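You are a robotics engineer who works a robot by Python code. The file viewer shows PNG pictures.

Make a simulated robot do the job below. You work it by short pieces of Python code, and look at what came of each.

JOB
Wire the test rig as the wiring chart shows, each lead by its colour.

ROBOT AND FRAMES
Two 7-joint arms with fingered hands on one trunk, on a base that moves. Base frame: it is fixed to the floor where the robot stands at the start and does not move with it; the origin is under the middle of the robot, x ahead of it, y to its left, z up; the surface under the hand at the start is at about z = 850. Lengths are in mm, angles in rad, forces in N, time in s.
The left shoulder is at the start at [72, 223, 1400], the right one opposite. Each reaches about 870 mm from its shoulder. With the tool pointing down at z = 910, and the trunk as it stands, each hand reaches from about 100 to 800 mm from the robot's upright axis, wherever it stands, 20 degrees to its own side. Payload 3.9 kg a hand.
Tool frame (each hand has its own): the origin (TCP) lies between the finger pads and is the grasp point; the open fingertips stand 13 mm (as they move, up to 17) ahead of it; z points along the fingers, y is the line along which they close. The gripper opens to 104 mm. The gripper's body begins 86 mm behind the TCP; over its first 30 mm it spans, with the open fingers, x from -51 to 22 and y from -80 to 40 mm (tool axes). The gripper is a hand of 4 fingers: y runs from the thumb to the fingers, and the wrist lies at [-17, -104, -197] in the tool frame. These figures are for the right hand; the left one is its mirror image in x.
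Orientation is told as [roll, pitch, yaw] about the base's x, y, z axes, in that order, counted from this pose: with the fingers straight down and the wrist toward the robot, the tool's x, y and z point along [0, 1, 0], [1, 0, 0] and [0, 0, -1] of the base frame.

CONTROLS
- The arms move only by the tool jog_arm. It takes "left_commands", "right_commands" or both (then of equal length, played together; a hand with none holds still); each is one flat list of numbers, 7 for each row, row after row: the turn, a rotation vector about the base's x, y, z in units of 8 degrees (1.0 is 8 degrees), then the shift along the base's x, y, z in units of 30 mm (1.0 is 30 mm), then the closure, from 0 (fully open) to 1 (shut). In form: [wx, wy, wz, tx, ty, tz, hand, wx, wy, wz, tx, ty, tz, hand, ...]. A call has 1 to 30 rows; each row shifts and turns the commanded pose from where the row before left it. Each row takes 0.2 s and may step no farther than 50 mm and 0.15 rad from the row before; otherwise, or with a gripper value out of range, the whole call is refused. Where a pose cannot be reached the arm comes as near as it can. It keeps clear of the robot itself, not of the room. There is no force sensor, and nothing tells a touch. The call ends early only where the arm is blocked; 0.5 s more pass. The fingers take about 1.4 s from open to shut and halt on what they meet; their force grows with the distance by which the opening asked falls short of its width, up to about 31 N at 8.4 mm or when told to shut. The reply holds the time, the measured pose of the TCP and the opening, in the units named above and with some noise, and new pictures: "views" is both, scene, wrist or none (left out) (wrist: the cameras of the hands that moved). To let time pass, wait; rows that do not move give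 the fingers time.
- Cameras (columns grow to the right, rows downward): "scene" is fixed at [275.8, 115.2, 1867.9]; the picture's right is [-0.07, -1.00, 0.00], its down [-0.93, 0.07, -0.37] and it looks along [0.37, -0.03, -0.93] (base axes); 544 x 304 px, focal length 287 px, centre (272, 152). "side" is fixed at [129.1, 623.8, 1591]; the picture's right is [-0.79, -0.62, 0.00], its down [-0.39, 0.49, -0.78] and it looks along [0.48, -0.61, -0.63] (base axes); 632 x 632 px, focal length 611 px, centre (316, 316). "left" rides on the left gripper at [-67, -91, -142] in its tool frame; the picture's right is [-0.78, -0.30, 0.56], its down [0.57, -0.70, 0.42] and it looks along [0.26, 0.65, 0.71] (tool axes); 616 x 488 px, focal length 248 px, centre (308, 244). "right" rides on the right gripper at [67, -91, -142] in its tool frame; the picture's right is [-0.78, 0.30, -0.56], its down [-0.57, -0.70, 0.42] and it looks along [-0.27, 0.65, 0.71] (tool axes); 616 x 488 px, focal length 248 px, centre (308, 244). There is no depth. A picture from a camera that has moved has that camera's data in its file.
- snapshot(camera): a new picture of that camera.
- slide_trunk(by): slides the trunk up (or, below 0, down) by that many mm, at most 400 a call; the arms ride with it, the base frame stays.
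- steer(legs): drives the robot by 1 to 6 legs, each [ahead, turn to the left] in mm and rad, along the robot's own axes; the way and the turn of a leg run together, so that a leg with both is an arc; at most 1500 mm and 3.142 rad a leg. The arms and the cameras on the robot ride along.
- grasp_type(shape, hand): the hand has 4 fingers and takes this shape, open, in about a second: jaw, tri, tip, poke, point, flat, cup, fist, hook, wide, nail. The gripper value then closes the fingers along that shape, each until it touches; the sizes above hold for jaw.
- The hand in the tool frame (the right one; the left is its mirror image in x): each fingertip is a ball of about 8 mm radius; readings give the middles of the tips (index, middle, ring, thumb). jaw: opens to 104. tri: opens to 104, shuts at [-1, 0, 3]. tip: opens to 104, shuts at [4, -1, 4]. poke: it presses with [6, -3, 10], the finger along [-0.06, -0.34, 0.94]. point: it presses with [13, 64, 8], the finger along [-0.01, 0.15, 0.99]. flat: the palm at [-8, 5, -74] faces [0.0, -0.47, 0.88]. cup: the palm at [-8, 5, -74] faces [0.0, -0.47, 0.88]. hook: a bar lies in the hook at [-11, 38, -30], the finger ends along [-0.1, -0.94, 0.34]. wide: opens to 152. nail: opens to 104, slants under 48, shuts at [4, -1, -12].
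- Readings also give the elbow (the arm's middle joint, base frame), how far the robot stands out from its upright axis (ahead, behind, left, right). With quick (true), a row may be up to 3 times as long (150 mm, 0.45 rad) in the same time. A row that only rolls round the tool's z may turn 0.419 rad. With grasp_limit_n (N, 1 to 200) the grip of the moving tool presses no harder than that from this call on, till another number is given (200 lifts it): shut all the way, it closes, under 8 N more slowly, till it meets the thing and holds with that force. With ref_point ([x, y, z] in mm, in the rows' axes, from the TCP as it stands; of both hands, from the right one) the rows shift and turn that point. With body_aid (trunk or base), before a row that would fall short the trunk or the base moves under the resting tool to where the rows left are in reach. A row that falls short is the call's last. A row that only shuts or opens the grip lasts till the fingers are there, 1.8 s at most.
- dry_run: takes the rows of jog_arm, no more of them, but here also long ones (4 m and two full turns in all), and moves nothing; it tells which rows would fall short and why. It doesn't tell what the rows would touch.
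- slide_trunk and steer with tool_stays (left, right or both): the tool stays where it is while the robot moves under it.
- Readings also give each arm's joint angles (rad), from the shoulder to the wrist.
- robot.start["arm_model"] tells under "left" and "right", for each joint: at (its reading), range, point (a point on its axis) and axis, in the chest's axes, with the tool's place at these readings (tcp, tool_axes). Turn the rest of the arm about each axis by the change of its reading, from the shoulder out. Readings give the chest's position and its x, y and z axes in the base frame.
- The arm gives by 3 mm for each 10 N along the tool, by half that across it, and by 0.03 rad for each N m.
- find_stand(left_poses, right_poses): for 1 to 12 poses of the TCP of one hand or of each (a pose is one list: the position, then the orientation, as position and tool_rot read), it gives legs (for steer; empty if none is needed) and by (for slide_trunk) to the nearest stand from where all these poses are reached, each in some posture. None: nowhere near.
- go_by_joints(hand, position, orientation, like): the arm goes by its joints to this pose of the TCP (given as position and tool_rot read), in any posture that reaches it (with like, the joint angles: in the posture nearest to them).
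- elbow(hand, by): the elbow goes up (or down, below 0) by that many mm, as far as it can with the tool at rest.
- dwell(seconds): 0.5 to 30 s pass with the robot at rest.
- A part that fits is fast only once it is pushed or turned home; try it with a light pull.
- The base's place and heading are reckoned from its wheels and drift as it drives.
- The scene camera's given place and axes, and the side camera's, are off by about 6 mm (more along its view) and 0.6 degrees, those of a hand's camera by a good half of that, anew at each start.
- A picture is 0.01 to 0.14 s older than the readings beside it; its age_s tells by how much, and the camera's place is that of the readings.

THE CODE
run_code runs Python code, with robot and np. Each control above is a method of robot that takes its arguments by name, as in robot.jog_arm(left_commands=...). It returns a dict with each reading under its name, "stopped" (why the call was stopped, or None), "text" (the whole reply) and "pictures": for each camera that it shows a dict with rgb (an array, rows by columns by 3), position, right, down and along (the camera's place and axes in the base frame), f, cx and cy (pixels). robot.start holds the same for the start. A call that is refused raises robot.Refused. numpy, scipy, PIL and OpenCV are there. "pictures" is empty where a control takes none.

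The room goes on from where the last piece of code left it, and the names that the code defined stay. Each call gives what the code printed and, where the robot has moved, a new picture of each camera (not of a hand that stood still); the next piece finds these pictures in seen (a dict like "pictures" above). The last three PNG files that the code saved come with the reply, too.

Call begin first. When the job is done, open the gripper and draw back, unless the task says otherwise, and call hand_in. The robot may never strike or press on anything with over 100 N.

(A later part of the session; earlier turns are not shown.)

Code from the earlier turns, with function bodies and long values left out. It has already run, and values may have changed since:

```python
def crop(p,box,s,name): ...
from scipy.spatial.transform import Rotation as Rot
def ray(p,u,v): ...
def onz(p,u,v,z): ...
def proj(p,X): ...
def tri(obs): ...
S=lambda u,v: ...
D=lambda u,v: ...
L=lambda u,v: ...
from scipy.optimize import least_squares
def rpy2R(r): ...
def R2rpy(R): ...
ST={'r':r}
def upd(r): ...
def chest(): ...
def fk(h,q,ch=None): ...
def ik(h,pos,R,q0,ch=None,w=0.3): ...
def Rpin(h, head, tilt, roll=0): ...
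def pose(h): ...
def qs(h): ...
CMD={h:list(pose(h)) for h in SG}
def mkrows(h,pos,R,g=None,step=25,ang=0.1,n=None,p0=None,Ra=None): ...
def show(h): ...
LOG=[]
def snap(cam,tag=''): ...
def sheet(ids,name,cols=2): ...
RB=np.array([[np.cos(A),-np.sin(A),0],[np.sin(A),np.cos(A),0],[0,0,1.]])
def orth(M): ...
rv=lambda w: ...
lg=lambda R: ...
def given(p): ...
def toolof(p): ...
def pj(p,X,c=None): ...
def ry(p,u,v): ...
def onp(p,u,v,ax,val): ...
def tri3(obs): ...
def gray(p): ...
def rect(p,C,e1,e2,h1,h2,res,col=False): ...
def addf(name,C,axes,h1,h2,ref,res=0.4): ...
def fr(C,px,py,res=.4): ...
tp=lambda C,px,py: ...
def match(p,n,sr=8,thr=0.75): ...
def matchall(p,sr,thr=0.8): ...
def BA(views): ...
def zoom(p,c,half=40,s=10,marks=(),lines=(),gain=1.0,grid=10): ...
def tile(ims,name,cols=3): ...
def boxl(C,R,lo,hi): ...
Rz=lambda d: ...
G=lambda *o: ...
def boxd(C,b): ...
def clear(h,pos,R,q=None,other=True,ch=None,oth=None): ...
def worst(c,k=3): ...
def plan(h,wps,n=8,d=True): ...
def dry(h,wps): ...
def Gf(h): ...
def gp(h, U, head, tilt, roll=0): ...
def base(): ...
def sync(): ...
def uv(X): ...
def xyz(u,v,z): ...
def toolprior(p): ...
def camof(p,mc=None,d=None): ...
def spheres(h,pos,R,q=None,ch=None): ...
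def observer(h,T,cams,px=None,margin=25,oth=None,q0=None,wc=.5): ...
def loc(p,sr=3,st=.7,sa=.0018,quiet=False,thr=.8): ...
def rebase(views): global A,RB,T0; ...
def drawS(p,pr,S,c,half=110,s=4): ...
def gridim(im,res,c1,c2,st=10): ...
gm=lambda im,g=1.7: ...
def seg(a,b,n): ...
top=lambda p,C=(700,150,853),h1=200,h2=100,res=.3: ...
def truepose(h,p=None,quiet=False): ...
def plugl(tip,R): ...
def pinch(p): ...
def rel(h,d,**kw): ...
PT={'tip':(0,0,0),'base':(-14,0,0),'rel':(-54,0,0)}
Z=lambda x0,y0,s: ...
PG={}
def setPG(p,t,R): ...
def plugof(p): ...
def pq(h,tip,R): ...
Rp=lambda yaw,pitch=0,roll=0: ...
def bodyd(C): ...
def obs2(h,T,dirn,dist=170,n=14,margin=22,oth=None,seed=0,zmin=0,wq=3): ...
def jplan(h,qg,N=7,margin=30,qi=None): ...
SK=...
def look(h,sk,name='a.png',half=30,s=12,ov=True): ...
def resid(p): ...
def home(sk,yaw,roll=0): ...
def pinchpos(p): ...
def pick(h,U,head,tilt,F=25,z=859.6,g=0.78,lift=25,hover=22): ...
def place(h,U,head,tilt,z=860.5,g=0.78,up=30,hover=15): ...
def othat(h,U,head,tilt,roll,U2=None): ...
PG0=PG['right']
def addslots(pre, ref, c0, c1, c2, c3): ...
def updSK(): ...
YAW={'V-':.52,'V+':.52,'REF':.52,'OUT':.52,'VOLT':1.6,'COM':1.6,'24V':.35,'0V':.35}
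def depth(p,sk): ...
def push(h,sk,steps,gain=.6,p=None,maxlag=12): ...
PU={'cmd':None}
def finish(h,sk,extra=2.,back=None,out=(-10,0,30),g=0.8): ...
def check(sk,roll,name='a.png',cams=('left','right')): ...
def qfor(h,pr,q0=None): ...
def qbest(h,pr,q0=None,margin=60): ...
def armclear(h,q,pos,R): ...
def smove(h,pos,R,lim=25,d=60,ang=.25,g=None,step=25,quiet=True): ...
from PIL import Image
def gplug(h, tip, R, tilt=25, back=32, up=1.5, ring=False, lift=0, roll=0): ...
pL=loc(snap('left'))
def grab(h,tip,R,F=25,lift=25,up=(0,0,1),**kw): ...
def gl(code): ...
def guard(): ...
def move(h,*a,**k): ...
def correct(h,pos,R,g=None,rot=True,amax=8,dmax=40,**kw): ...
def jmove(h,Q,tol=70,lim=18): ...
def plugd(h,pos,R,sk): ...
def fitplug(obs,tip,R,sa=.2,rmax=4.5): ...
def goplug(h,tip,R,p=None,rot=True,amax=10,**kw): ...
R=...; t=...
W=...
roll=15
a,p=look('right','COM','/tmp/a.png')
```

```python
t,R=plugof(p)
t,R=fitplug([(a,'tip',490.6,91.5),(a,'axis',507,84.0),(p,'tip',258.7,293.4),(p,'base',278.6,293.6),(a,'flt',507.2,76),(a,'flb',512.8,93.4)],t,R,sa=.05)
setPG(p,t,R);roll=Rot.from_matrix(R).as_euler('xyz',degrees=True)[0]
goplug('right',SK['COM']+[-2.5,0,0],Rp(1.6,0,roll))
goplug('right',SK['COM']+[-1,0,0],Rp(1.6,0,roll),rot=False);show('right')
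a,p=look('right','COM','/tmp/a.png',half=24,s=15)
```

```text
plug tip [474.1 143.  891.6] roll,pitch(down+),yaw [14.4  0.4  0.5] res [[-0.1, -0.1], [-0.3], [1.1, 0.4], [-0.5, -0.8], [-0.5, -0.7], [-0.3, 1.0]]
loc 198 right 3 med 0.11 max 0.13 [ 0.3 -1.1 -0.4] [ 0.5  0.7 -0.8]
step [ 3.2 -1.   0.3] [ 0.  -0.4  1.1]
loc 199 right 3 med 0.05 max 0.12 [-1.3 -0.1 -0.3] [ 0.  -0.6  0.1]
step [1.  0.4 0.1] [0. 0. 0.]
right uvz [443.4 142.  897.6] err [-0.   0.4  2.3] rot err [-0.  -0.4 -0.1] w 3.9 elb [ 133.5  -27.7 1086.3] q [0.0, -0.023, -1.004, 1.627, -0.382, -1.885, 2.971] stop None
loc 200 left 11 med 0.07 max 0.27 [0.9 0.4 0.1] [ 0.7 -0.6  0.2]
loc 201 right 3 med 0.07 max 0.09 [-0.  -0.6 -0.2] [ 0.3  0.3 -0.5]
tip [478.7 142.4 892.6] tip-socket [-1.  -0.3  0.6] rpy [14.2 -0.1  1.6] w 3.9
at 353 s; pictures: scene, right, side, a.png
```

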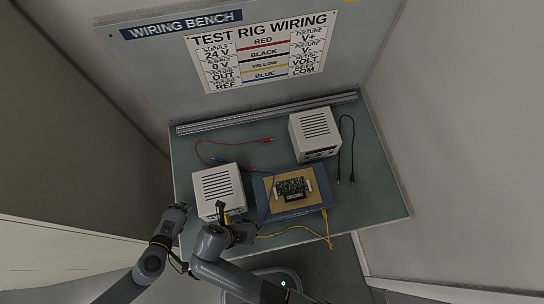

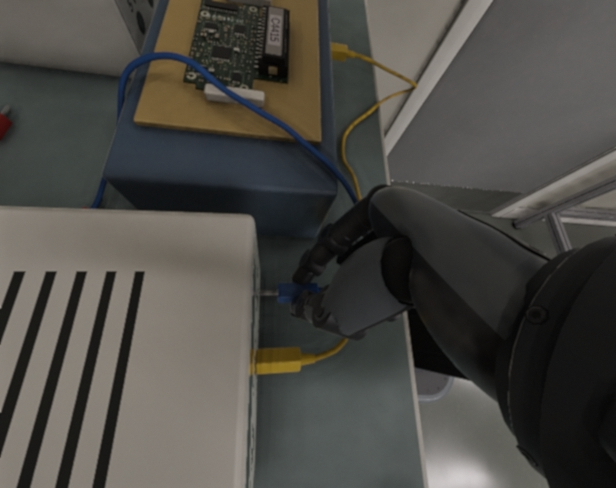

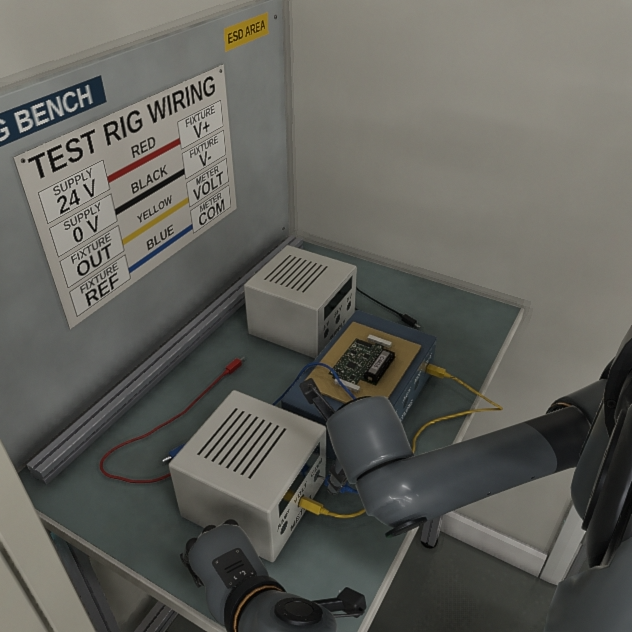

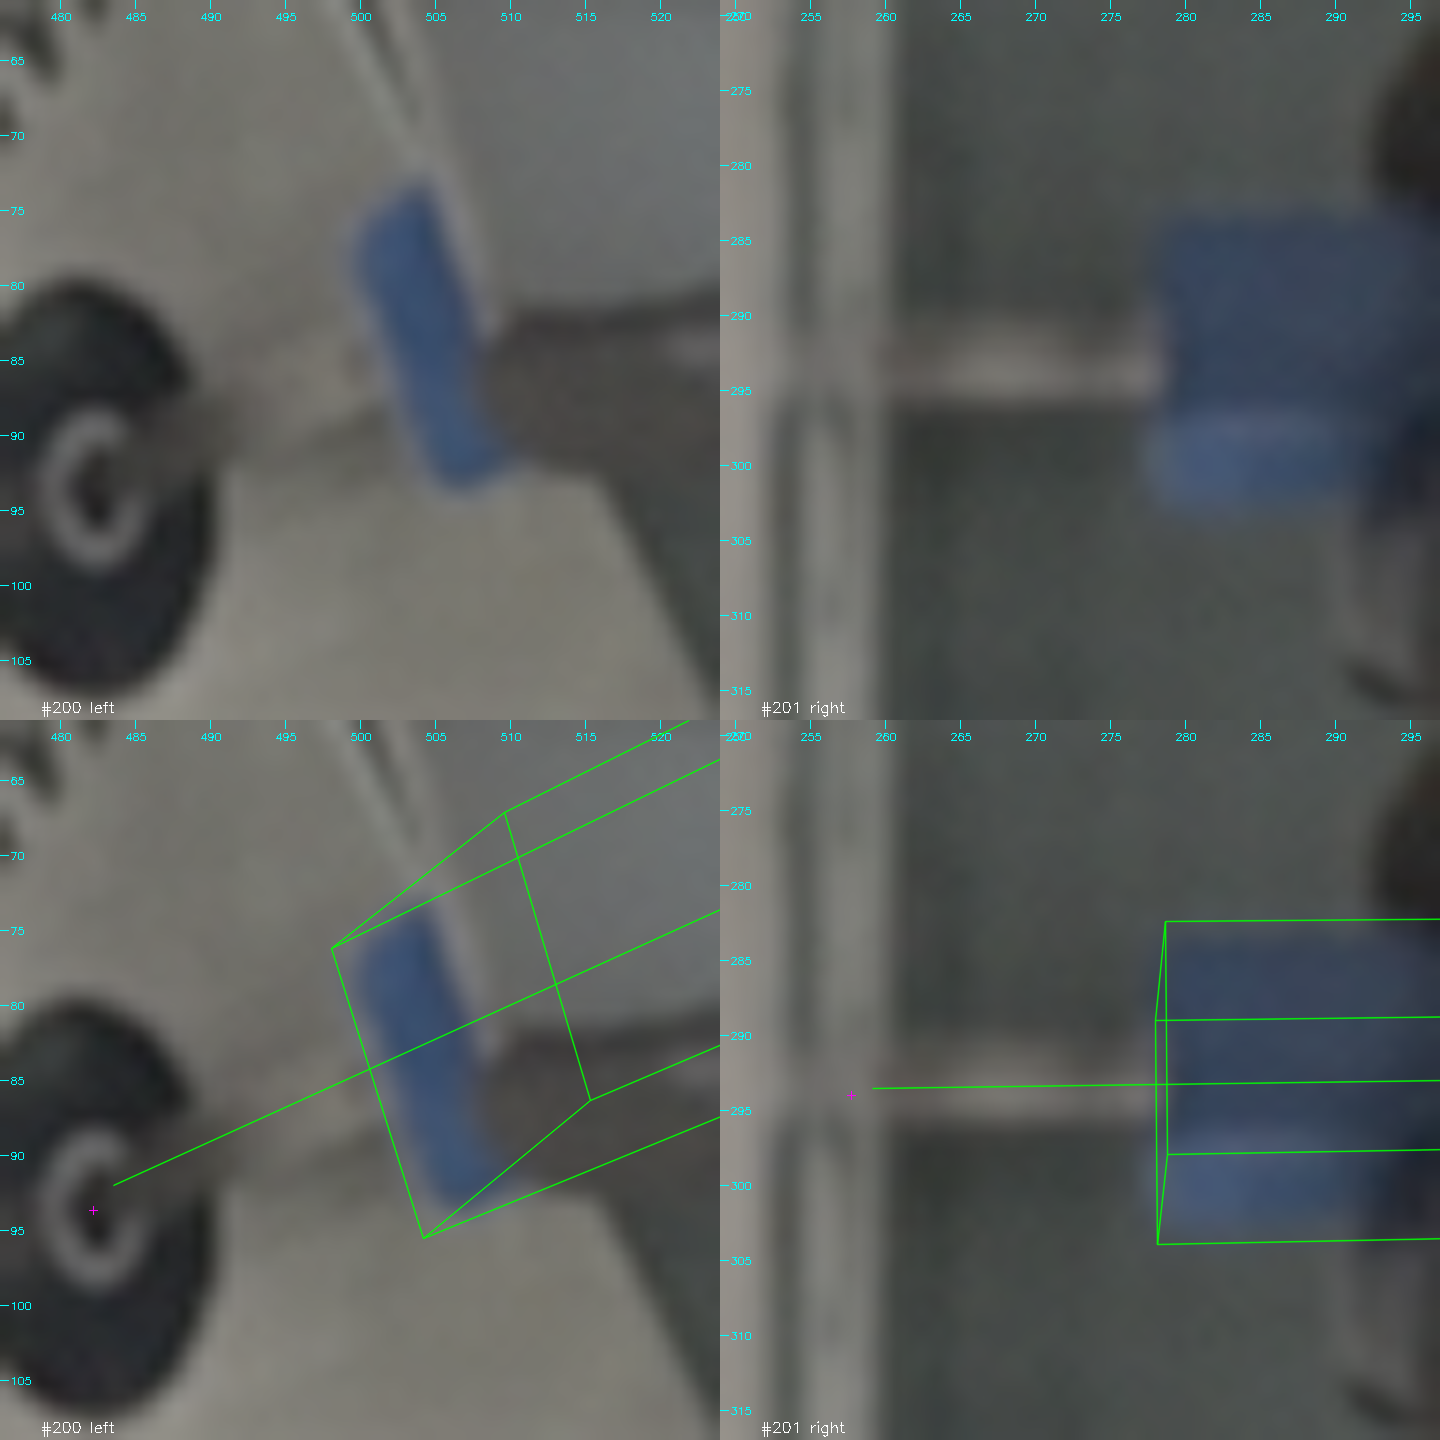

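```python
PU['cmd']=None
p=push('right','COM',[2,3],gain=.8)
move('right',g=1.0,grasp_limit_n=200,n=2,quiet=True)
p=push('right','COM',[3,3,3],gain=.5)
print(ST['r']['right_fingertips'])
a,p=look('right','COM','/tmp/a.png',half=30,s=12)
```

```text
cmd 0.9 hand depth [ 0.4  0.7 -1. ] lag 0.6 w 3.9 chest [31.3, 177.1, 1371.5] 7
cmd 3.9 hand depth [ 3.2  0.  -0. ] lag 0.8 w 3.9 chest [30.8, 177.1, 1371.5] 8
cmd 6.9 hand depth [ 4.9 -1.3  0.3] lag 2.1 w 4.0 chest [31.5, 176.1, 1371.3] 8
cmd 9.9 hand depth [ 7.8 -0.8 -0. ] lag 2.2 w 4.0 chest [31.5, 176.0, 1371.3] 9
cmd 12.9 hand depth [ 8.9 -0.4 -0.2] lag 4.1 w 4.0 chest [30.1, 177.5, 1371.4] 9
[[8.5, 8.5, 3.5], [-11.5, -1.4, -57.7], [-29.3, -3.5, -64.2], [-2.1, -10.5, 2.0]]
loc 209 left 12 med 0.09 max 0.36 [-0.8 -0.9 -0.9] [ 1.3 -0.4  0.5]
loc 210 right 5 med 0.12 max 0.20 [-0.4 -0.1 -0.6] [ 0.7 -0.3 -0.3]
tip [488.6 142.5 891.9] tip-socket [ 8.9 -0.2 -0.2] rpy [14.2 -0.   1.4] w 4.0
at 358 s; pictures: scene, right, side, a.png
```

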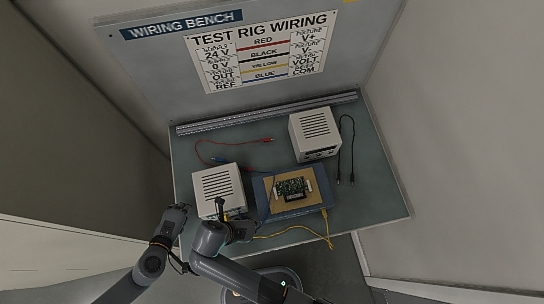

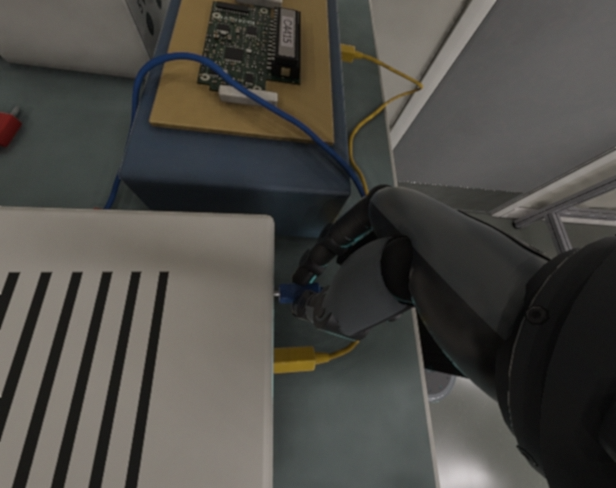

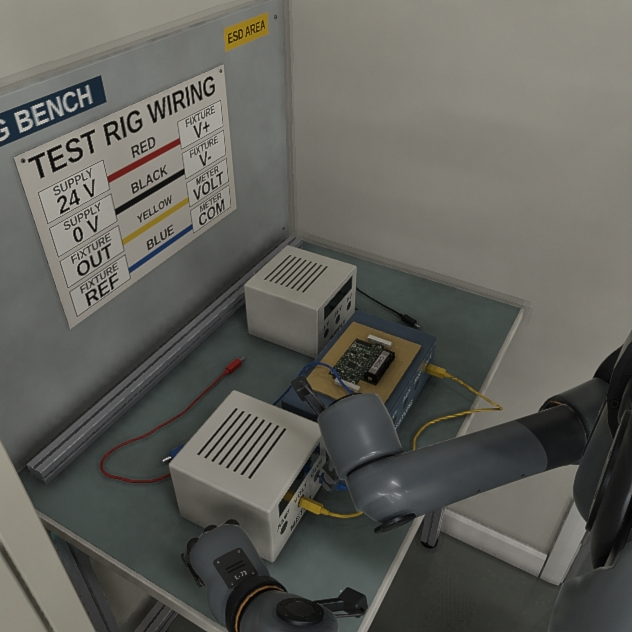

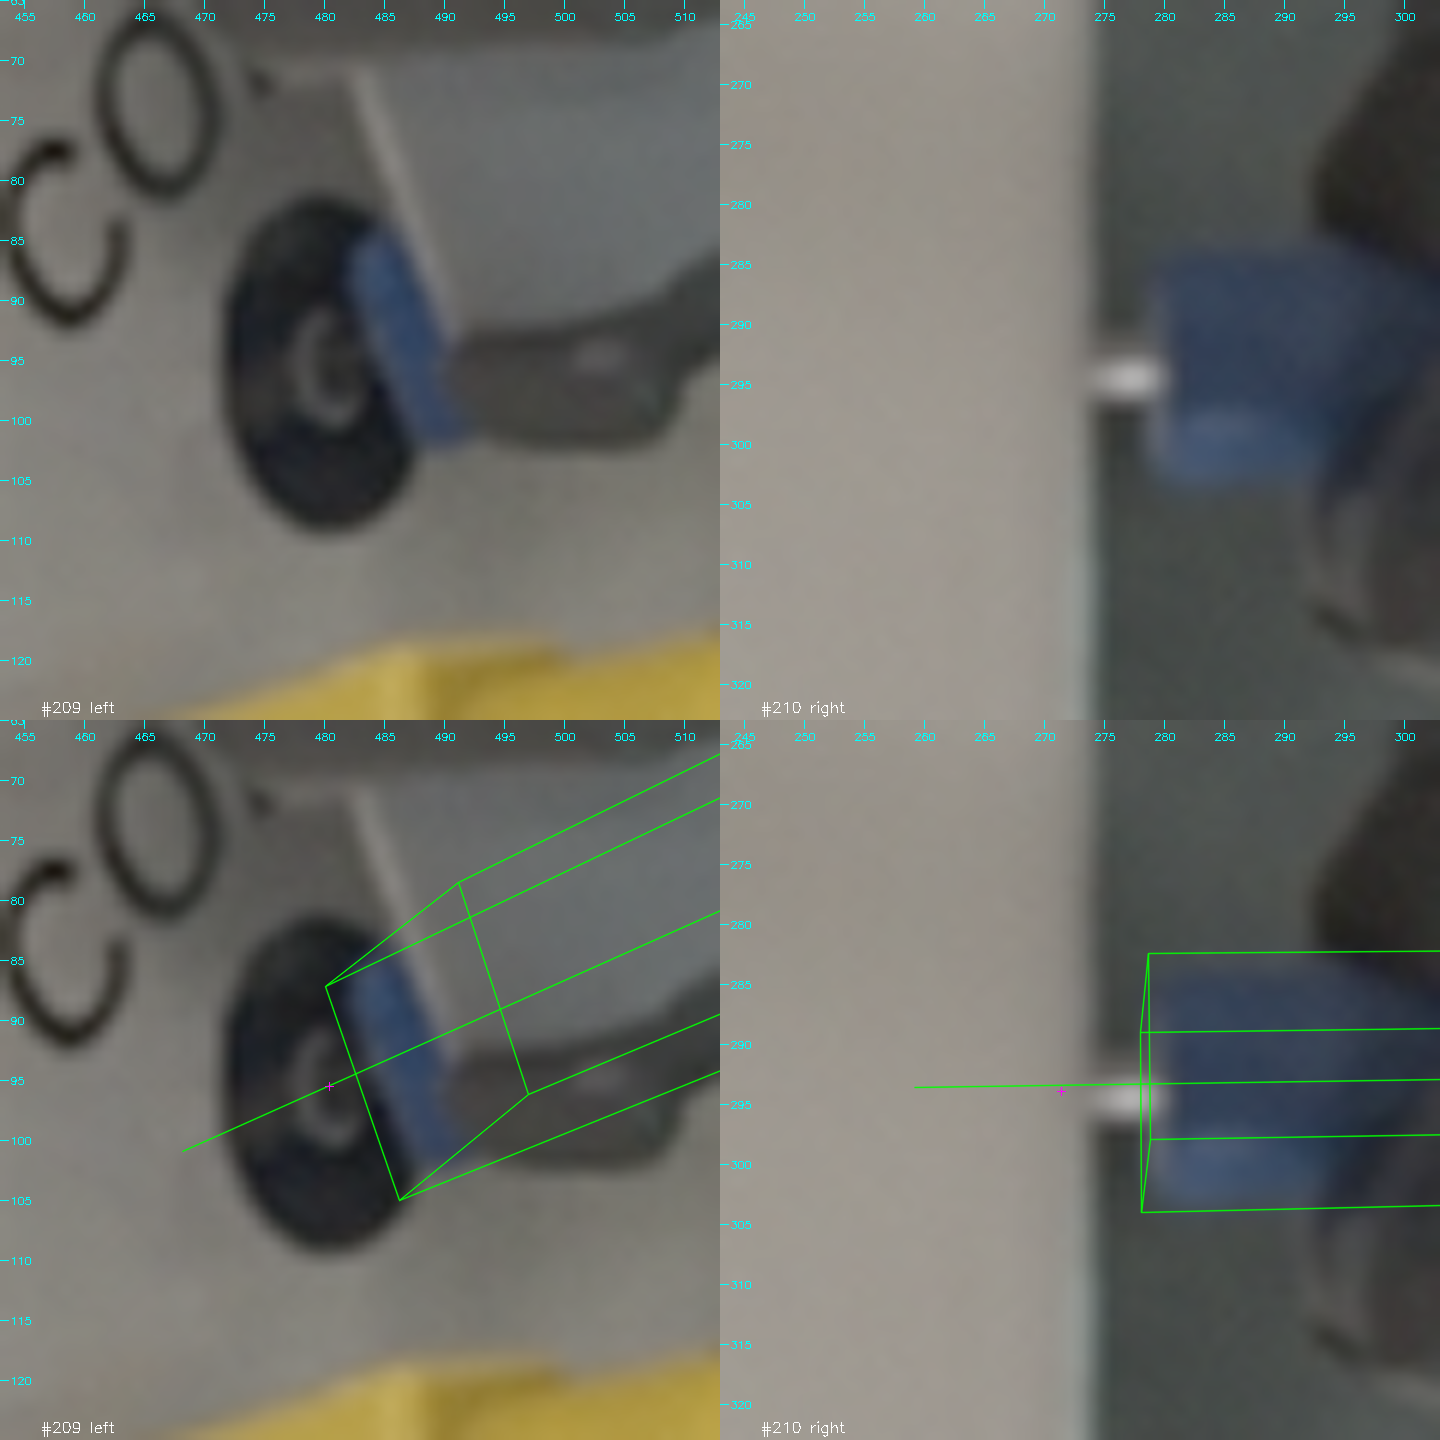

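```python
def shove(h,sk,steps,side,maxlag=12):
    # push with a small shift toward the thumb side at each step
    for s_,l_ in zip(steps,side):
        rel(h,Rz(YAW[sk])@np.r_[s_,l_],step=1.6,quiet=True);PU['cmd']+=s_
        p=loc(snap(h),quiet=True);e=depth(p,sk)
        print('cmd %.1f'%PU['cmd'],'hand depth',e,'lag %.1f'%(PU['cmd']-e[0]),'thumb',ST['r'][h+'_fingertips'][3],'index',ST['r'][h+'_fingertips'][0],len(p['obs']))
        if PU['cmd']-e[0]>maxlag or e[0]>14.8: break
    return p
p=shove('right','COM',[2.5,2.5,2],[(1.5,.3),(1,.2),(.3,0)])
a,p=look('right','COM','/tmp/a.png',half=30,s=12)
```

```text
cmd 15.4 hand depth [9.6 0.2 0. ] lag 5.8 thumb [-1.1, -9.6, 2.7] index [8.5, 8.5, 3.5] 10
cmd 17.9 hand depth [11.1  0.3  0.1] lag 6.8 thumb [-1.7, -10.2, 1.8] index [8.5, 8.5, 3.5] 9
cmd 19.9 hand depth [13.9  1.4  0.3] lag 6.1 thumb [-0.8, -10.2, 2.8] index [8.5, 8.5, 3.5] 9
loc 214 left 10 med 0.04 max 0.22 [-0.  -0.3 -0.6] [ 0.2  0.1 -0. ]
loc 215 right 5 med 0.21 max 0.30 [-0.7  0.2 -1. ] [-0.2 -0.2 -1.3]
tip [493.6 144.4 892.3] tip-socket [13.8  1.8  0.3] rpy [14.   0.3  1.3] w 3.9
at 359 s; pictures: scene, right, side, a.png
```

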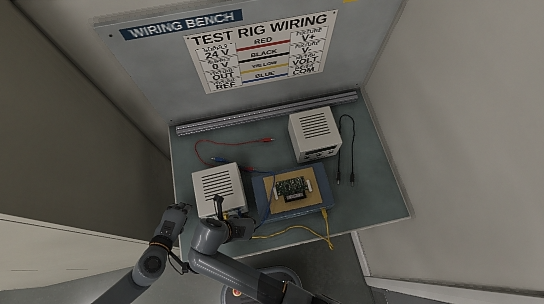

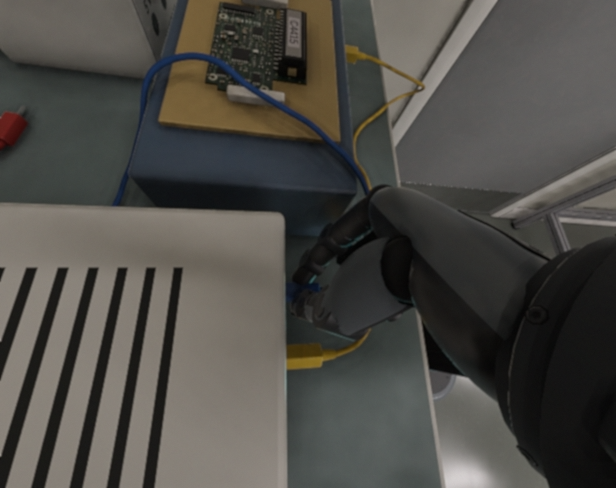

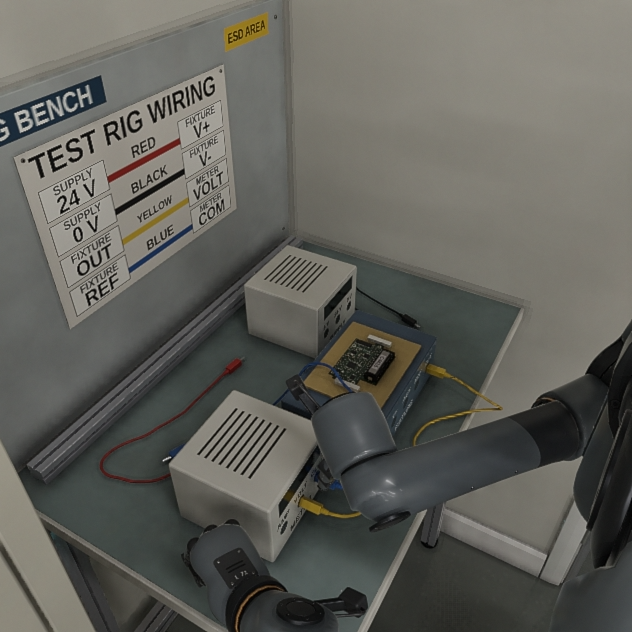

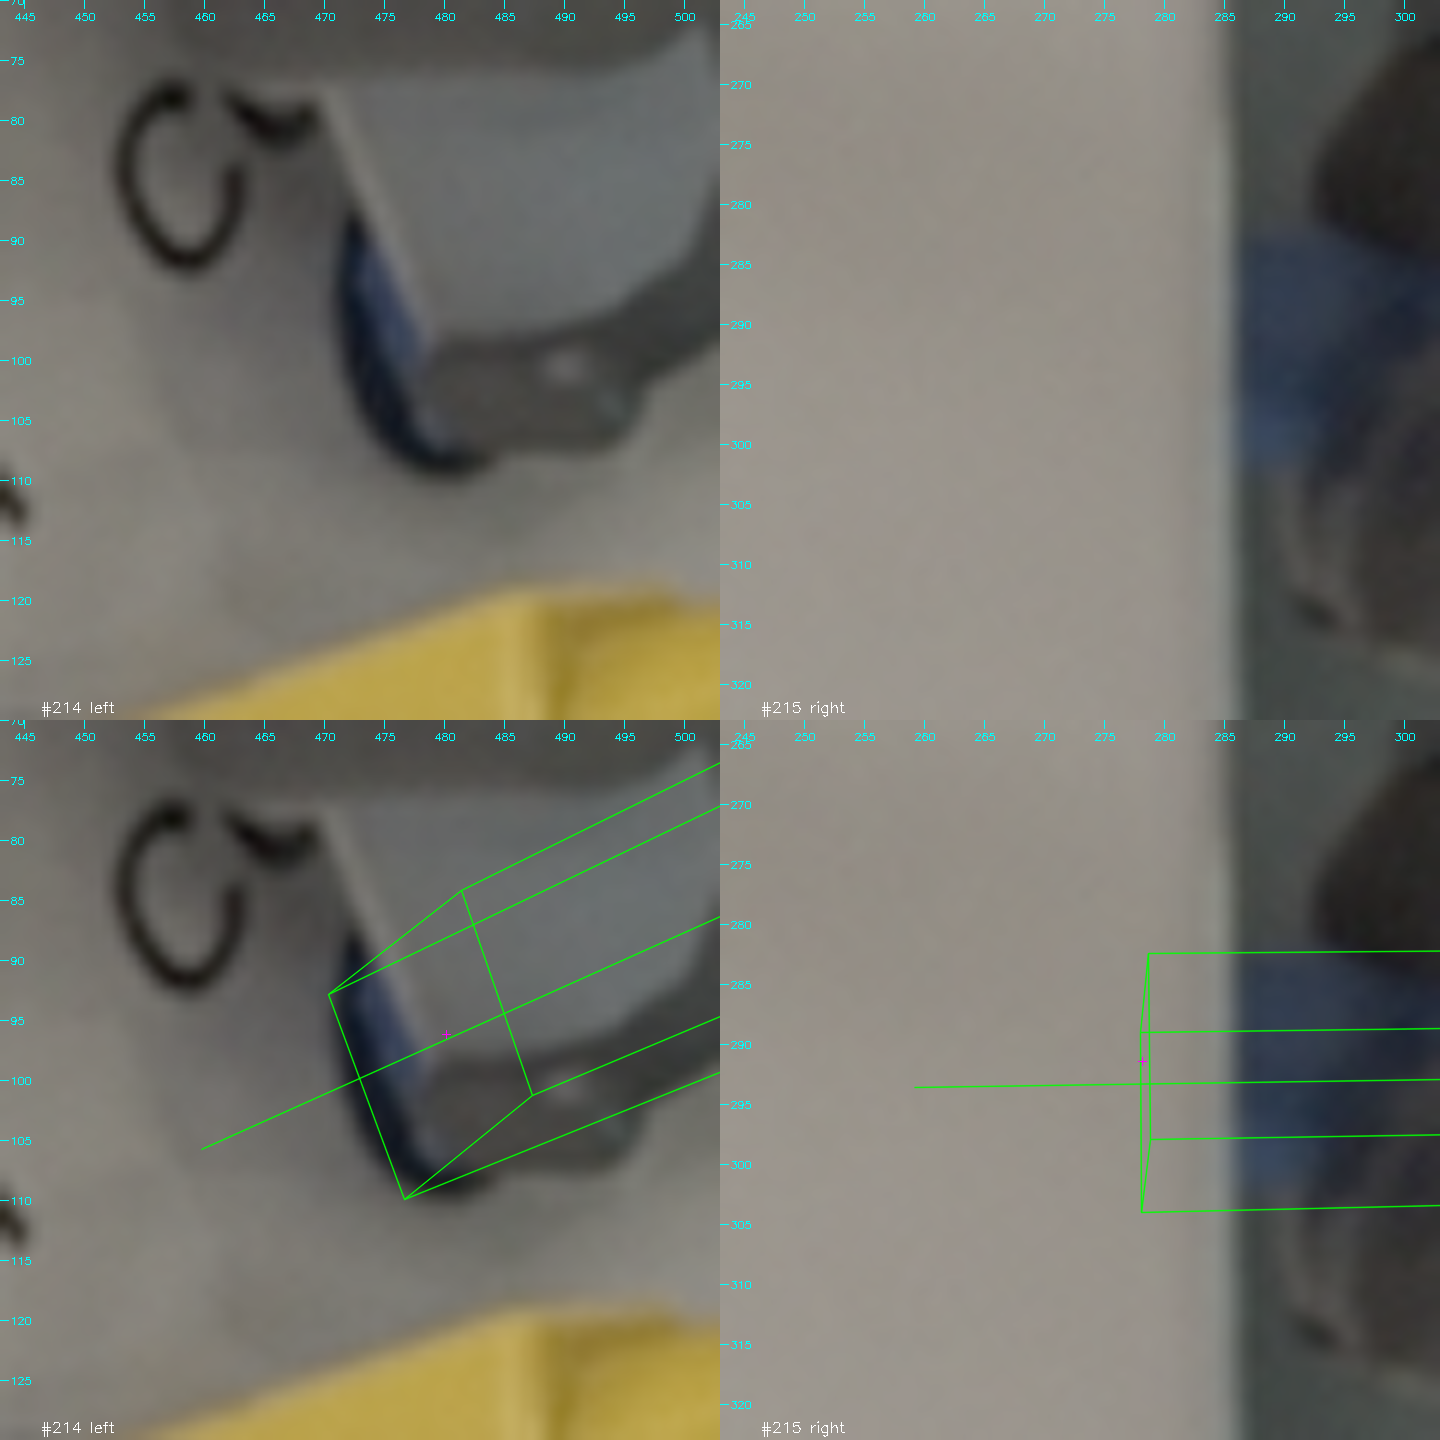

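```python
finish('right','COM',extra=2.5,out=(-10,4,32),g=0.83)
V=check('COM',14,'/tmp/a.png')
```

```text
pressed [14.4  1.2  0.1] lag 8.0
unloaded [13.5  1.4 -0.3]
pulled 2.5 [12.9  1.8  0.1]
loc 219 left 11 med 0.06 max 0.26 [-1.   0.1 -0.4] [-0.4 -0.6 -0.4]
loc 220 right 8 med 0.07 max 0.74 [-0.4 -0.3 -0.2] [ 0.8 -0.4  1.2]
at 366 s; pictures: scene, right, side, a.png
```

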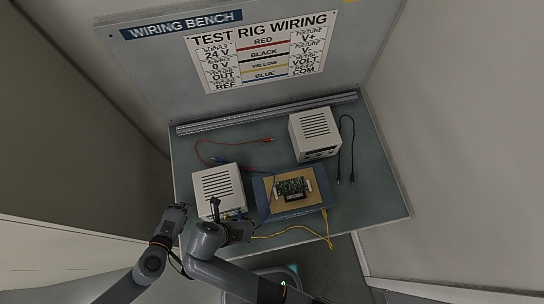

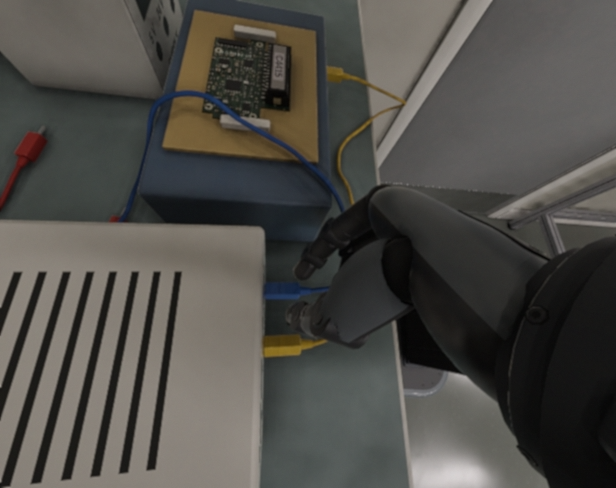

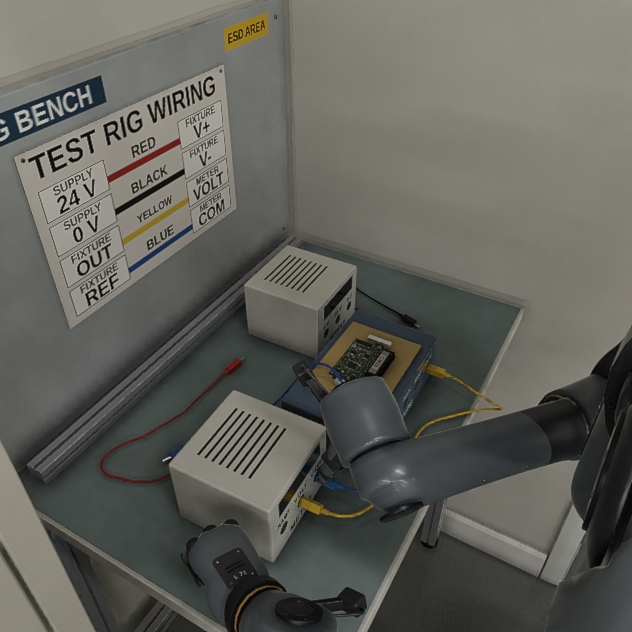

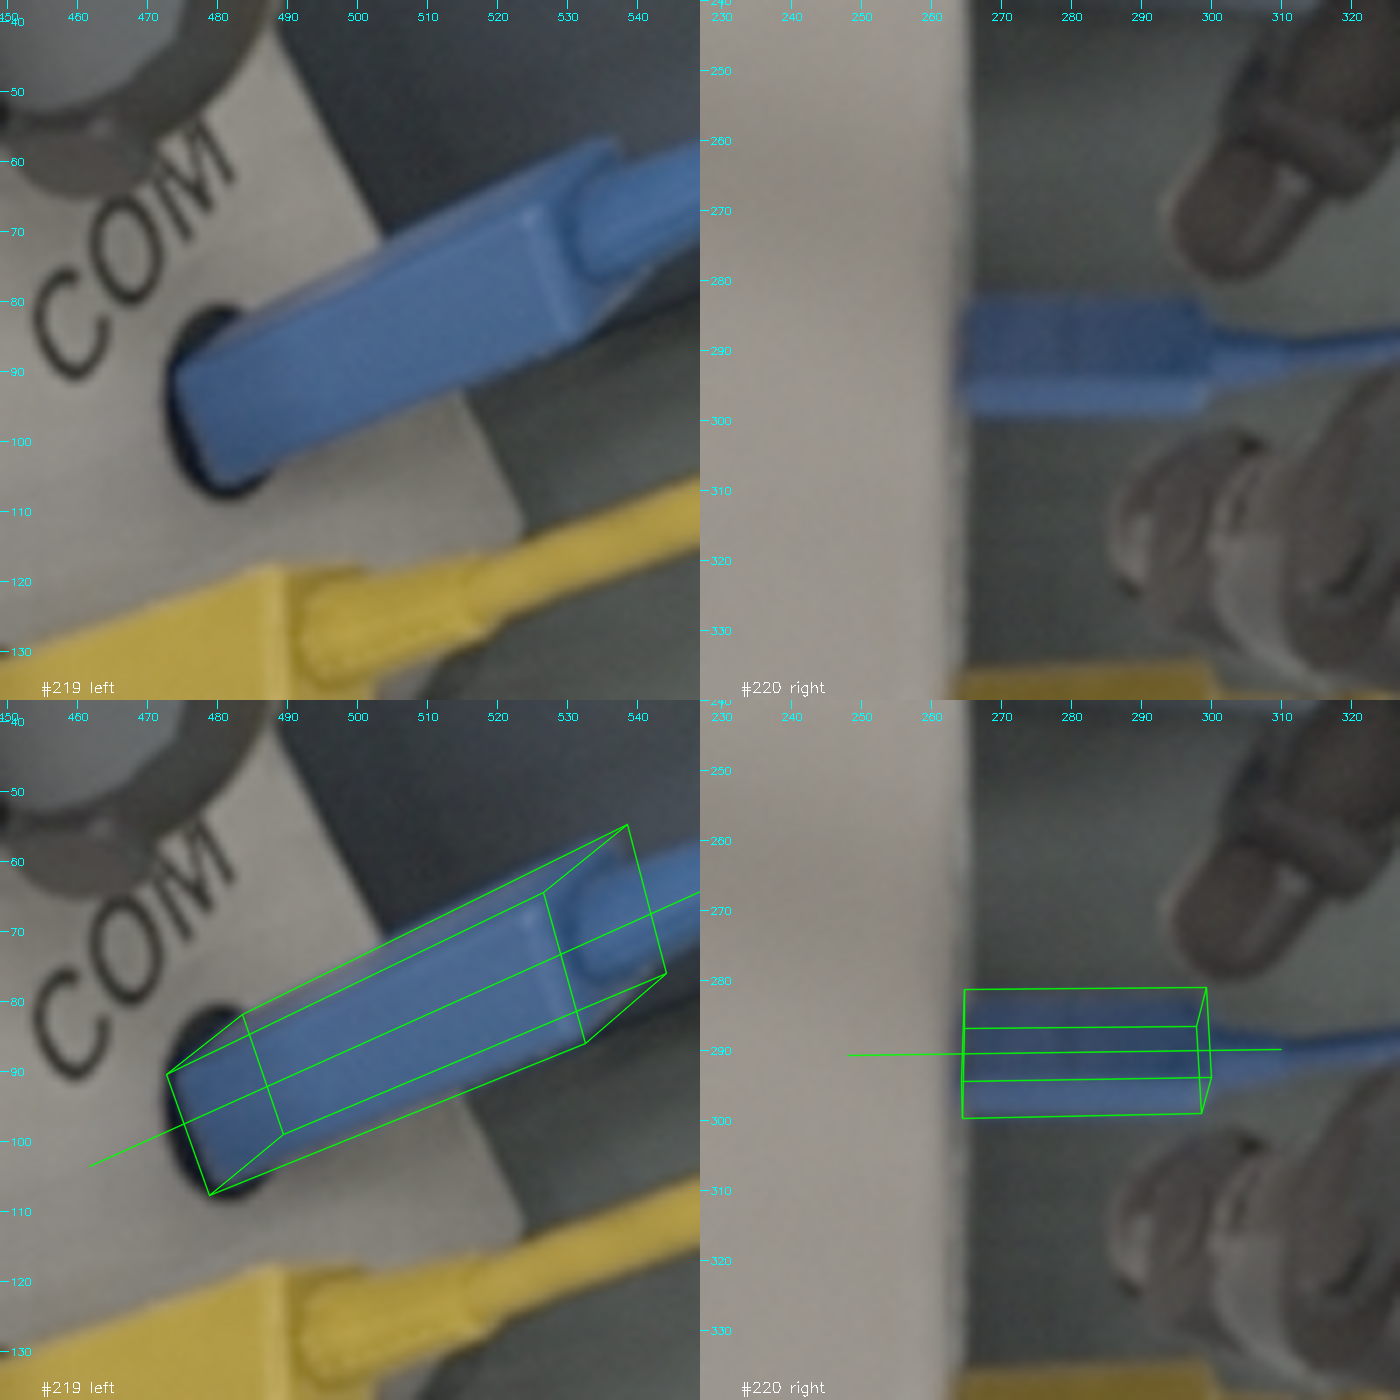

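```python
rel('right',(0,4,50),step=10,quiet=True)
tB1=np.array([703,208,853.]);
for tilt in (25,15,5):
  for roll in (0,10,20):
    p_,R_=gplug('right',tB1,Rp(66,12,0),tilt=tilt,roll=roll,up=2.5);q,e=ik('right',p_,R_,np.array([.5,.3,-1,1.3,0,-1,1.8]))
    print(tilt,roll,np.round(q,2).tolist(),round(e,1),worst(clear('right',p_,R_,q)))
W=[gp('right',(470,140,1040),15,20),gp('right',(600,150,1060),50,15),gp('right',(690,180,1010),59,10,10)]
plan('right',W)
```

```text
right uvz [448.2 150.9 953.6] err [  0.4  -3.1 -24.2] rot err [-0.2 -0.3 -0.2] w 17.8 elb [ 131.2   -5.5 1089.2] q [-0.007, -0.108, -0.974, 1.712, -0.468, -2.011, 2.868] stop None
Traceback (most recent call last):
  File "code124", line 2, in <module>
    rel('right',(0,4,50),step=10,quiet=True)
    ~~~^^^^^^^^^^^^^^^^^^^^^^^^^^^^^^^^^^^^^
  File "code36", line 3, in rel
    def rel(h,d,**kw): return move(h,CMD[h][0]+RB@np.array(d,float),**kw)
                              ~~~~^^^^^^^^^^^^^^^^^^^^^^^^^^^^^^^^^^^^^^^
  File "code103", line 12, in move
    def move(h,*a,**k): guard();return _mv(h,*a,**k)
                                       ~~~^^^^^^^^^^
  File "code98", line 14, in move
    show(h);CMD[h]=[pp,RR];raise RuntimeError('fell short: '+r['text'][:200]+' ... '+r['text'][-400:])
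                           ^^^^^^^^^^^^^^^^^^^^^^^^^^^^^^^^^^^^^^^^^^^^^^^^^^^^^^^^^^^^^^^^^^^^^^^^^^^
RuntimeError: fell short: time: 366.8
left_position: [460.5, 394.5, 888.3]
left_tool_rot: [0.126, -0.428, -0.357]
left_grip_width: 22.0
left_shape: tip
left_fingertips: [[-8.0, 18.5, 5.3], [11.0, -3.8, -46.5], [30.5, -7.7, -54 ... : row 4 (row 4: the arm would meet the robot's body; short by 9.0 mm and 0.0 rad)
right joints allow a turn about the tool's z of: [0.0, -6.283]
trunk travel left (down, up): [-825.0, 115.0]
robot x, y, heading: [29.5, 175.0, 0.078]
stands out: [478.0, 241.0, 535.0, 285.0]
chest position: [32.3, 177.2, 1372.7]
chest axes: [[0.997, 0.0779, -0.0003], [-0.0779, 0.997, 0.0001], [0.0003, -0.0001, 1.0]]
at 367 s; pictures: scene, right, side
```

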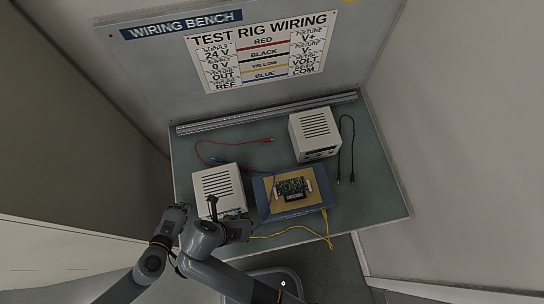

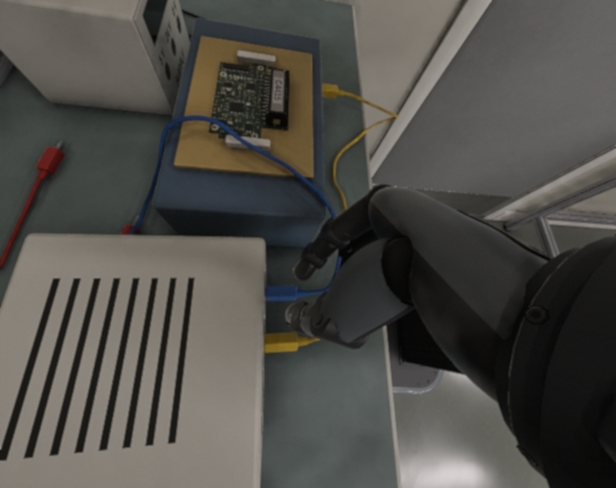

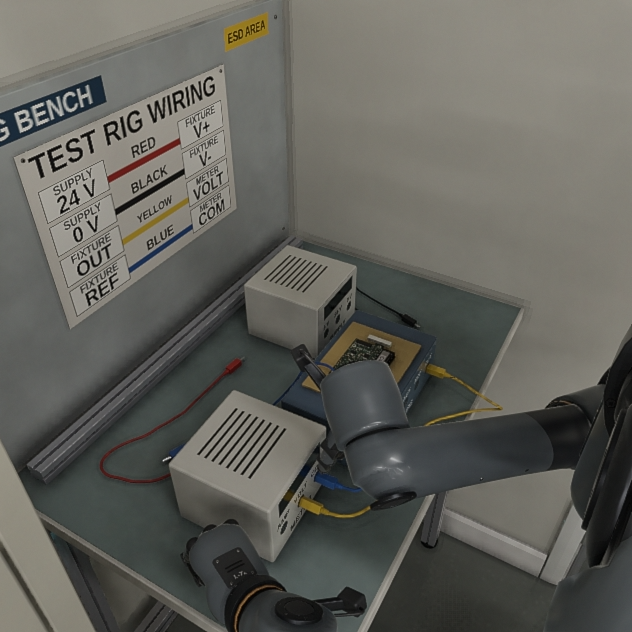

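```python
sync()
tB1=np.array([703,208,853.]);
for tilt in (25,15,5):
  for roll in (0,10,20):
    p_,R_=gplug('right',tB1,Rp(66,12,0),tilt=tilt,roll=roll,up=2.5);q,e=ik('right',p_,R_,np.array([.5,.3,-1,1.3,0,-1,1.8]))
    print(tilt,roll,np.round(q,2).tolist(),round(e,1),worst(clear('right',p_,R_,q)))
W=[gp('right',(445,150,1000),15,25,25),gp('right',(470,150,1040),30,25,25),gp('right',(600,170,1060),50,20,15),gp('right',(690,180,1020),59,15,10)]
plan('right',W)
```

```text
25 0 [0.82, -0.02, -1.3, 0.79, 0.13, -1.17, 2.16] 0.0 [(-17.1, 'met', 35), (3.7, 'table', 1), (70.2, 'arm', 37)]
25 10 [0.89, -0.01, -1.27, 0.76, 0.38, -1.16, 2.06] 0.0 [(-6.1, 'met', 35), (2.0, 'table', 0), (84.0, 'fix', 33)]
25 20 [0.94, -0.07, -1.17, 0.62, 0.57, -1.15, 1.91] 0.0 [(-0.5, 'table', 0), (8.3, 'met', 35), (90.6, 'fix', 33)]
15 0 [0.95, -0.2, -1.43, 0.47, 0.35, -1.19, 2.06] 0.0 [(-11.6, 'met', 35), (3.7, 'table', 1), (65.0, 'arm', 37)]
15 10 [1.13, -0.24, -1.81, 0.36, 1.05, -1.09, 1.97] 0.0 [(2.0, 'table', 0), (4.7, 'met', 35), (100.1, 'fix', 33)]
15 20 [1.24, -0.22, -2.05, 0.36, 1.55, -1.03, 1.85] 8.8 [(-0.5, 'table', 0), (21.6, 'met', 35), (106.8, 'fix', 33)]
5 0 [1.22, -0.36, -2.48, 0.36, 1.52, -1.1, 2.06] 13.4 [(-5.5, 'met', 35), (3.7, 'table', 1), (62.8, 'arm', 37)]
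5 10 [1.25, -0.3, -2.28, 0.36, 1.54, -1.1, 1.92] 19.1 [(2.0, 'table', 0), (14.1, 'met', 35), (101.6, 'arm', 37)]
5 20 [1.25, -0.24, -2.08, 0.36, 1.55, -1.11, 1.79] 28.2 [(-0.5, 'table', 0), (32.9, 'met', 35), (118.9, 'fix', 27)]
right q [-0.07, 0.03, -0.95, 2.06, -0.35, -1.94, 2.49] e 0.0 elb [ 110.7  -40.9 1082.6] min clear [(18.3, 'met', 1), (39.0, 'fix', 4), (60.7, 'pcb', 6)]
right q [0.03, 0.01, -0.86, 2.11, -0.25, -1.99, 2.19] e 0.0 elb [ 143.6  -39.8 1084.1] min clear [(36.0, 'met', 0), (69.2, 'fix', 3), (75.2, 'pcb', 6)]
right q [0.49, 0.0, -0.73, 1.71, -0.04, -1.88, 1.86] e 0.0 elb [ 271.9  -37.8 1126. ] min clear [(63.6, 'met', 0), (104.6, 'fix', 3), (105.4, 'pcb', 23)]
right q [0.74, -0.01, -0.74, 1.25, 0.06, -1.6, 1.72] e 0.0 elb [ 329.   -24.6 1170.8] min clear [(64.8, 'met', 1), (132.6, 'pcb', 29), (133.9, 'fix', 29)]
every row is in reach
at 367 s; pictures: scene, side
```

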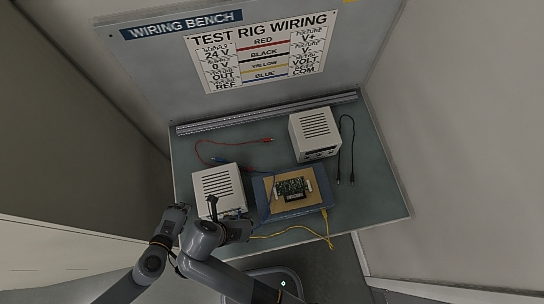

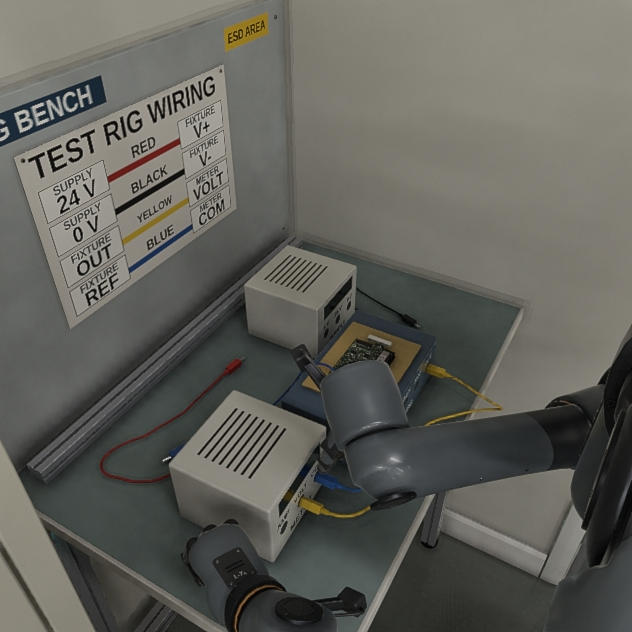

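```python
smove('right',*W[0]);smove('right',*W[1]);pa=loc(snap('right'));smove('right',*W[2],g=0.78);pb=loc(snap('right'))
smove('right',*gp('right',(695,185,1000),59,15,20),quiet=False);pc=loc(snap('right'))
X=np.array([693,182,860.])
tile([zoom(pc,pj(pc,X),35,10,gain=1.8,grid=5),top(pc,(680,130,862),100,130,0.37)],'/tmp/a.png',2)
```

```text
loc 221 right 15 med 0.09 max 0.17 [ 0.2 -0.6  0.4] [1.1 0.2 1. ]
loc 222 right 18 med 0.07 max 0.15 [-0.5 -0.   0.2] [-1.3  0.4  0.4]
right uvz [ 689.2  181.3 1002.5] err [-3.9  0.   0.2] rot err [-0.3  0.4  0.4] w 21.8 elb [ 370.   -59.6 1218.8] q [0.956, 0.166, -0.983, 1.182, 0.59, -1.517, 1.861] stop None
[(56.6, 'met', 1), (134.2, 'back', 10), (137.1, 'table', 0)]
loc 223 right 21 med 0.14 max 0.58 [0.  0.1 0.3] [ 0.5  0.5 -0.2]
Traceback (most recent call last):
  File "code126", line 5, in <module>
    tile([zoom(pc,pj(pc,X),35,10,gain=1.8,grid=5),top(pc,(680,130,862),100,130,0.37)],'/tmp/a.png',2)
    ~~~~^^^^^^^^^^^^^^^^^^^^^^^^^^^^^^^^^^^^^^^^^^^^^^^^^^^^^^^^^^^^^^^^^^^^^^^^^^^^^^^^^^^^^^^^^^^^^
  File "code19", line 22, in tile
    Image.fromarray(np.vstack([np.hstack(ims[i:i+cols]) for i in range(0,len(ims),cols)])).save(name)
                               ~~~~~~~~~^^^^^^^^^^^^^^^
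ValueError: all the input array dimensions except for the concatenation axis must match exactly, but along dimension 0, the array at index 0 has size 700 and the array at index 1 has size 703
at 377 s; pictures: scene, right, side
```

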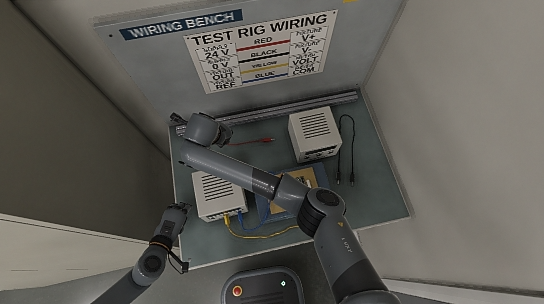

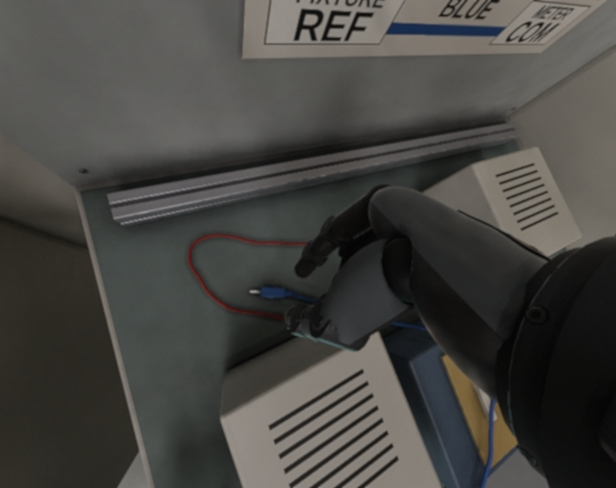

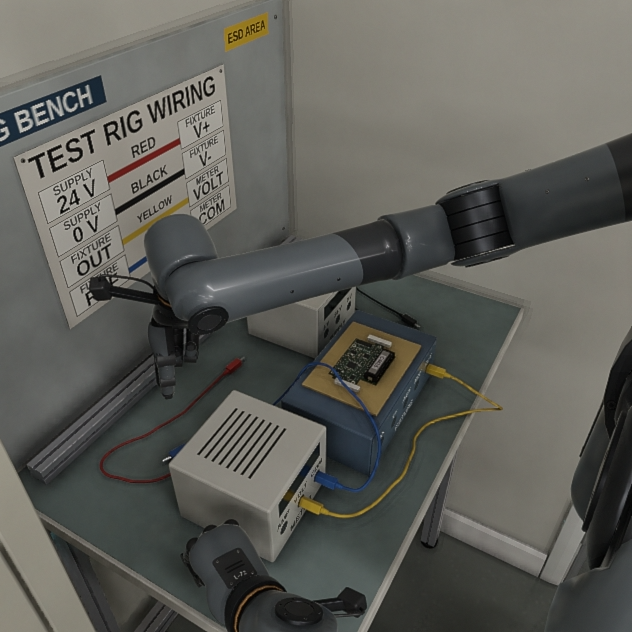

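```python
def tile(ims,name,cols):
    ims=[np.array(i) for i in ims];H=max(i.shape[0] for i in ims);Wd=max(i.shape[1] for i in ims)
    ims=[np.pad(i,((0,H-i.shape[0]),(0,Wd-i.shape[1]),(0,0))) for i in ims]
    while len(ims)%cols: ims.append(ims[0]*0)
    Image.fromarray(np.vstack([np.hstack(ims[i:i+cols]) for i in range(0,len(ims),cols)])).save(name)
W=[gplug('right',tB1,Rp(66,12,0),tilt=25,roll=20,up=2.5,lift=l) for l in (110,60)]
plan('right',W,d=False)
smove('right',*W[0]);smove('right',*W[1],step=12,quiet=False);pd=loc(snap('right'))
L170=[x for x in LOG if x['id']==170][0]
tile([zoom(x,pj(x,X),30,10,gain=1.8,grid=5) for x in (pc,pd,L170,pL)],'/tmp/a.png',2)
```

```text
right q [0.92, 0.2, -1.01, 1.12, 0.55, -1.46, 1.88] e 0.0 elb [ 366.   -69.8 1210. ] min clear [(51.7, 'met', 11), (102.6, 'table', 0), (118.2, 'fix', 27)]
right q [0.91, 0.1, -1.08, 0.96, 0.53, -1.34, 1.9] e 0.0 elb [ 360.8  -43.8 1202.9] min clear [(31.8, 'met', 26), (55.8, 'table', 0), (101.9, 'fix', 27)]
right uvz [692.  156.5 922.4] err [-2.3  0.4  1.6] rot err [0.  0.3 0.4] w 21.8 elb [ 360.3  -45.5 1202.2] q [0.911, 0.112, -1.075, 0.969, 0.538, -1.351, 1.899] stop None
[(30.3, 'met', 26), (57.3, 'table', 0), (100.7, 'fix', 27)]
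loc 224 right 13 med 0.10 max 0.21 [-0.6  0.7 -0.6] [-0.4  0.4  0.5]
at 380 s; pictures: scene, right, side, a.png
```

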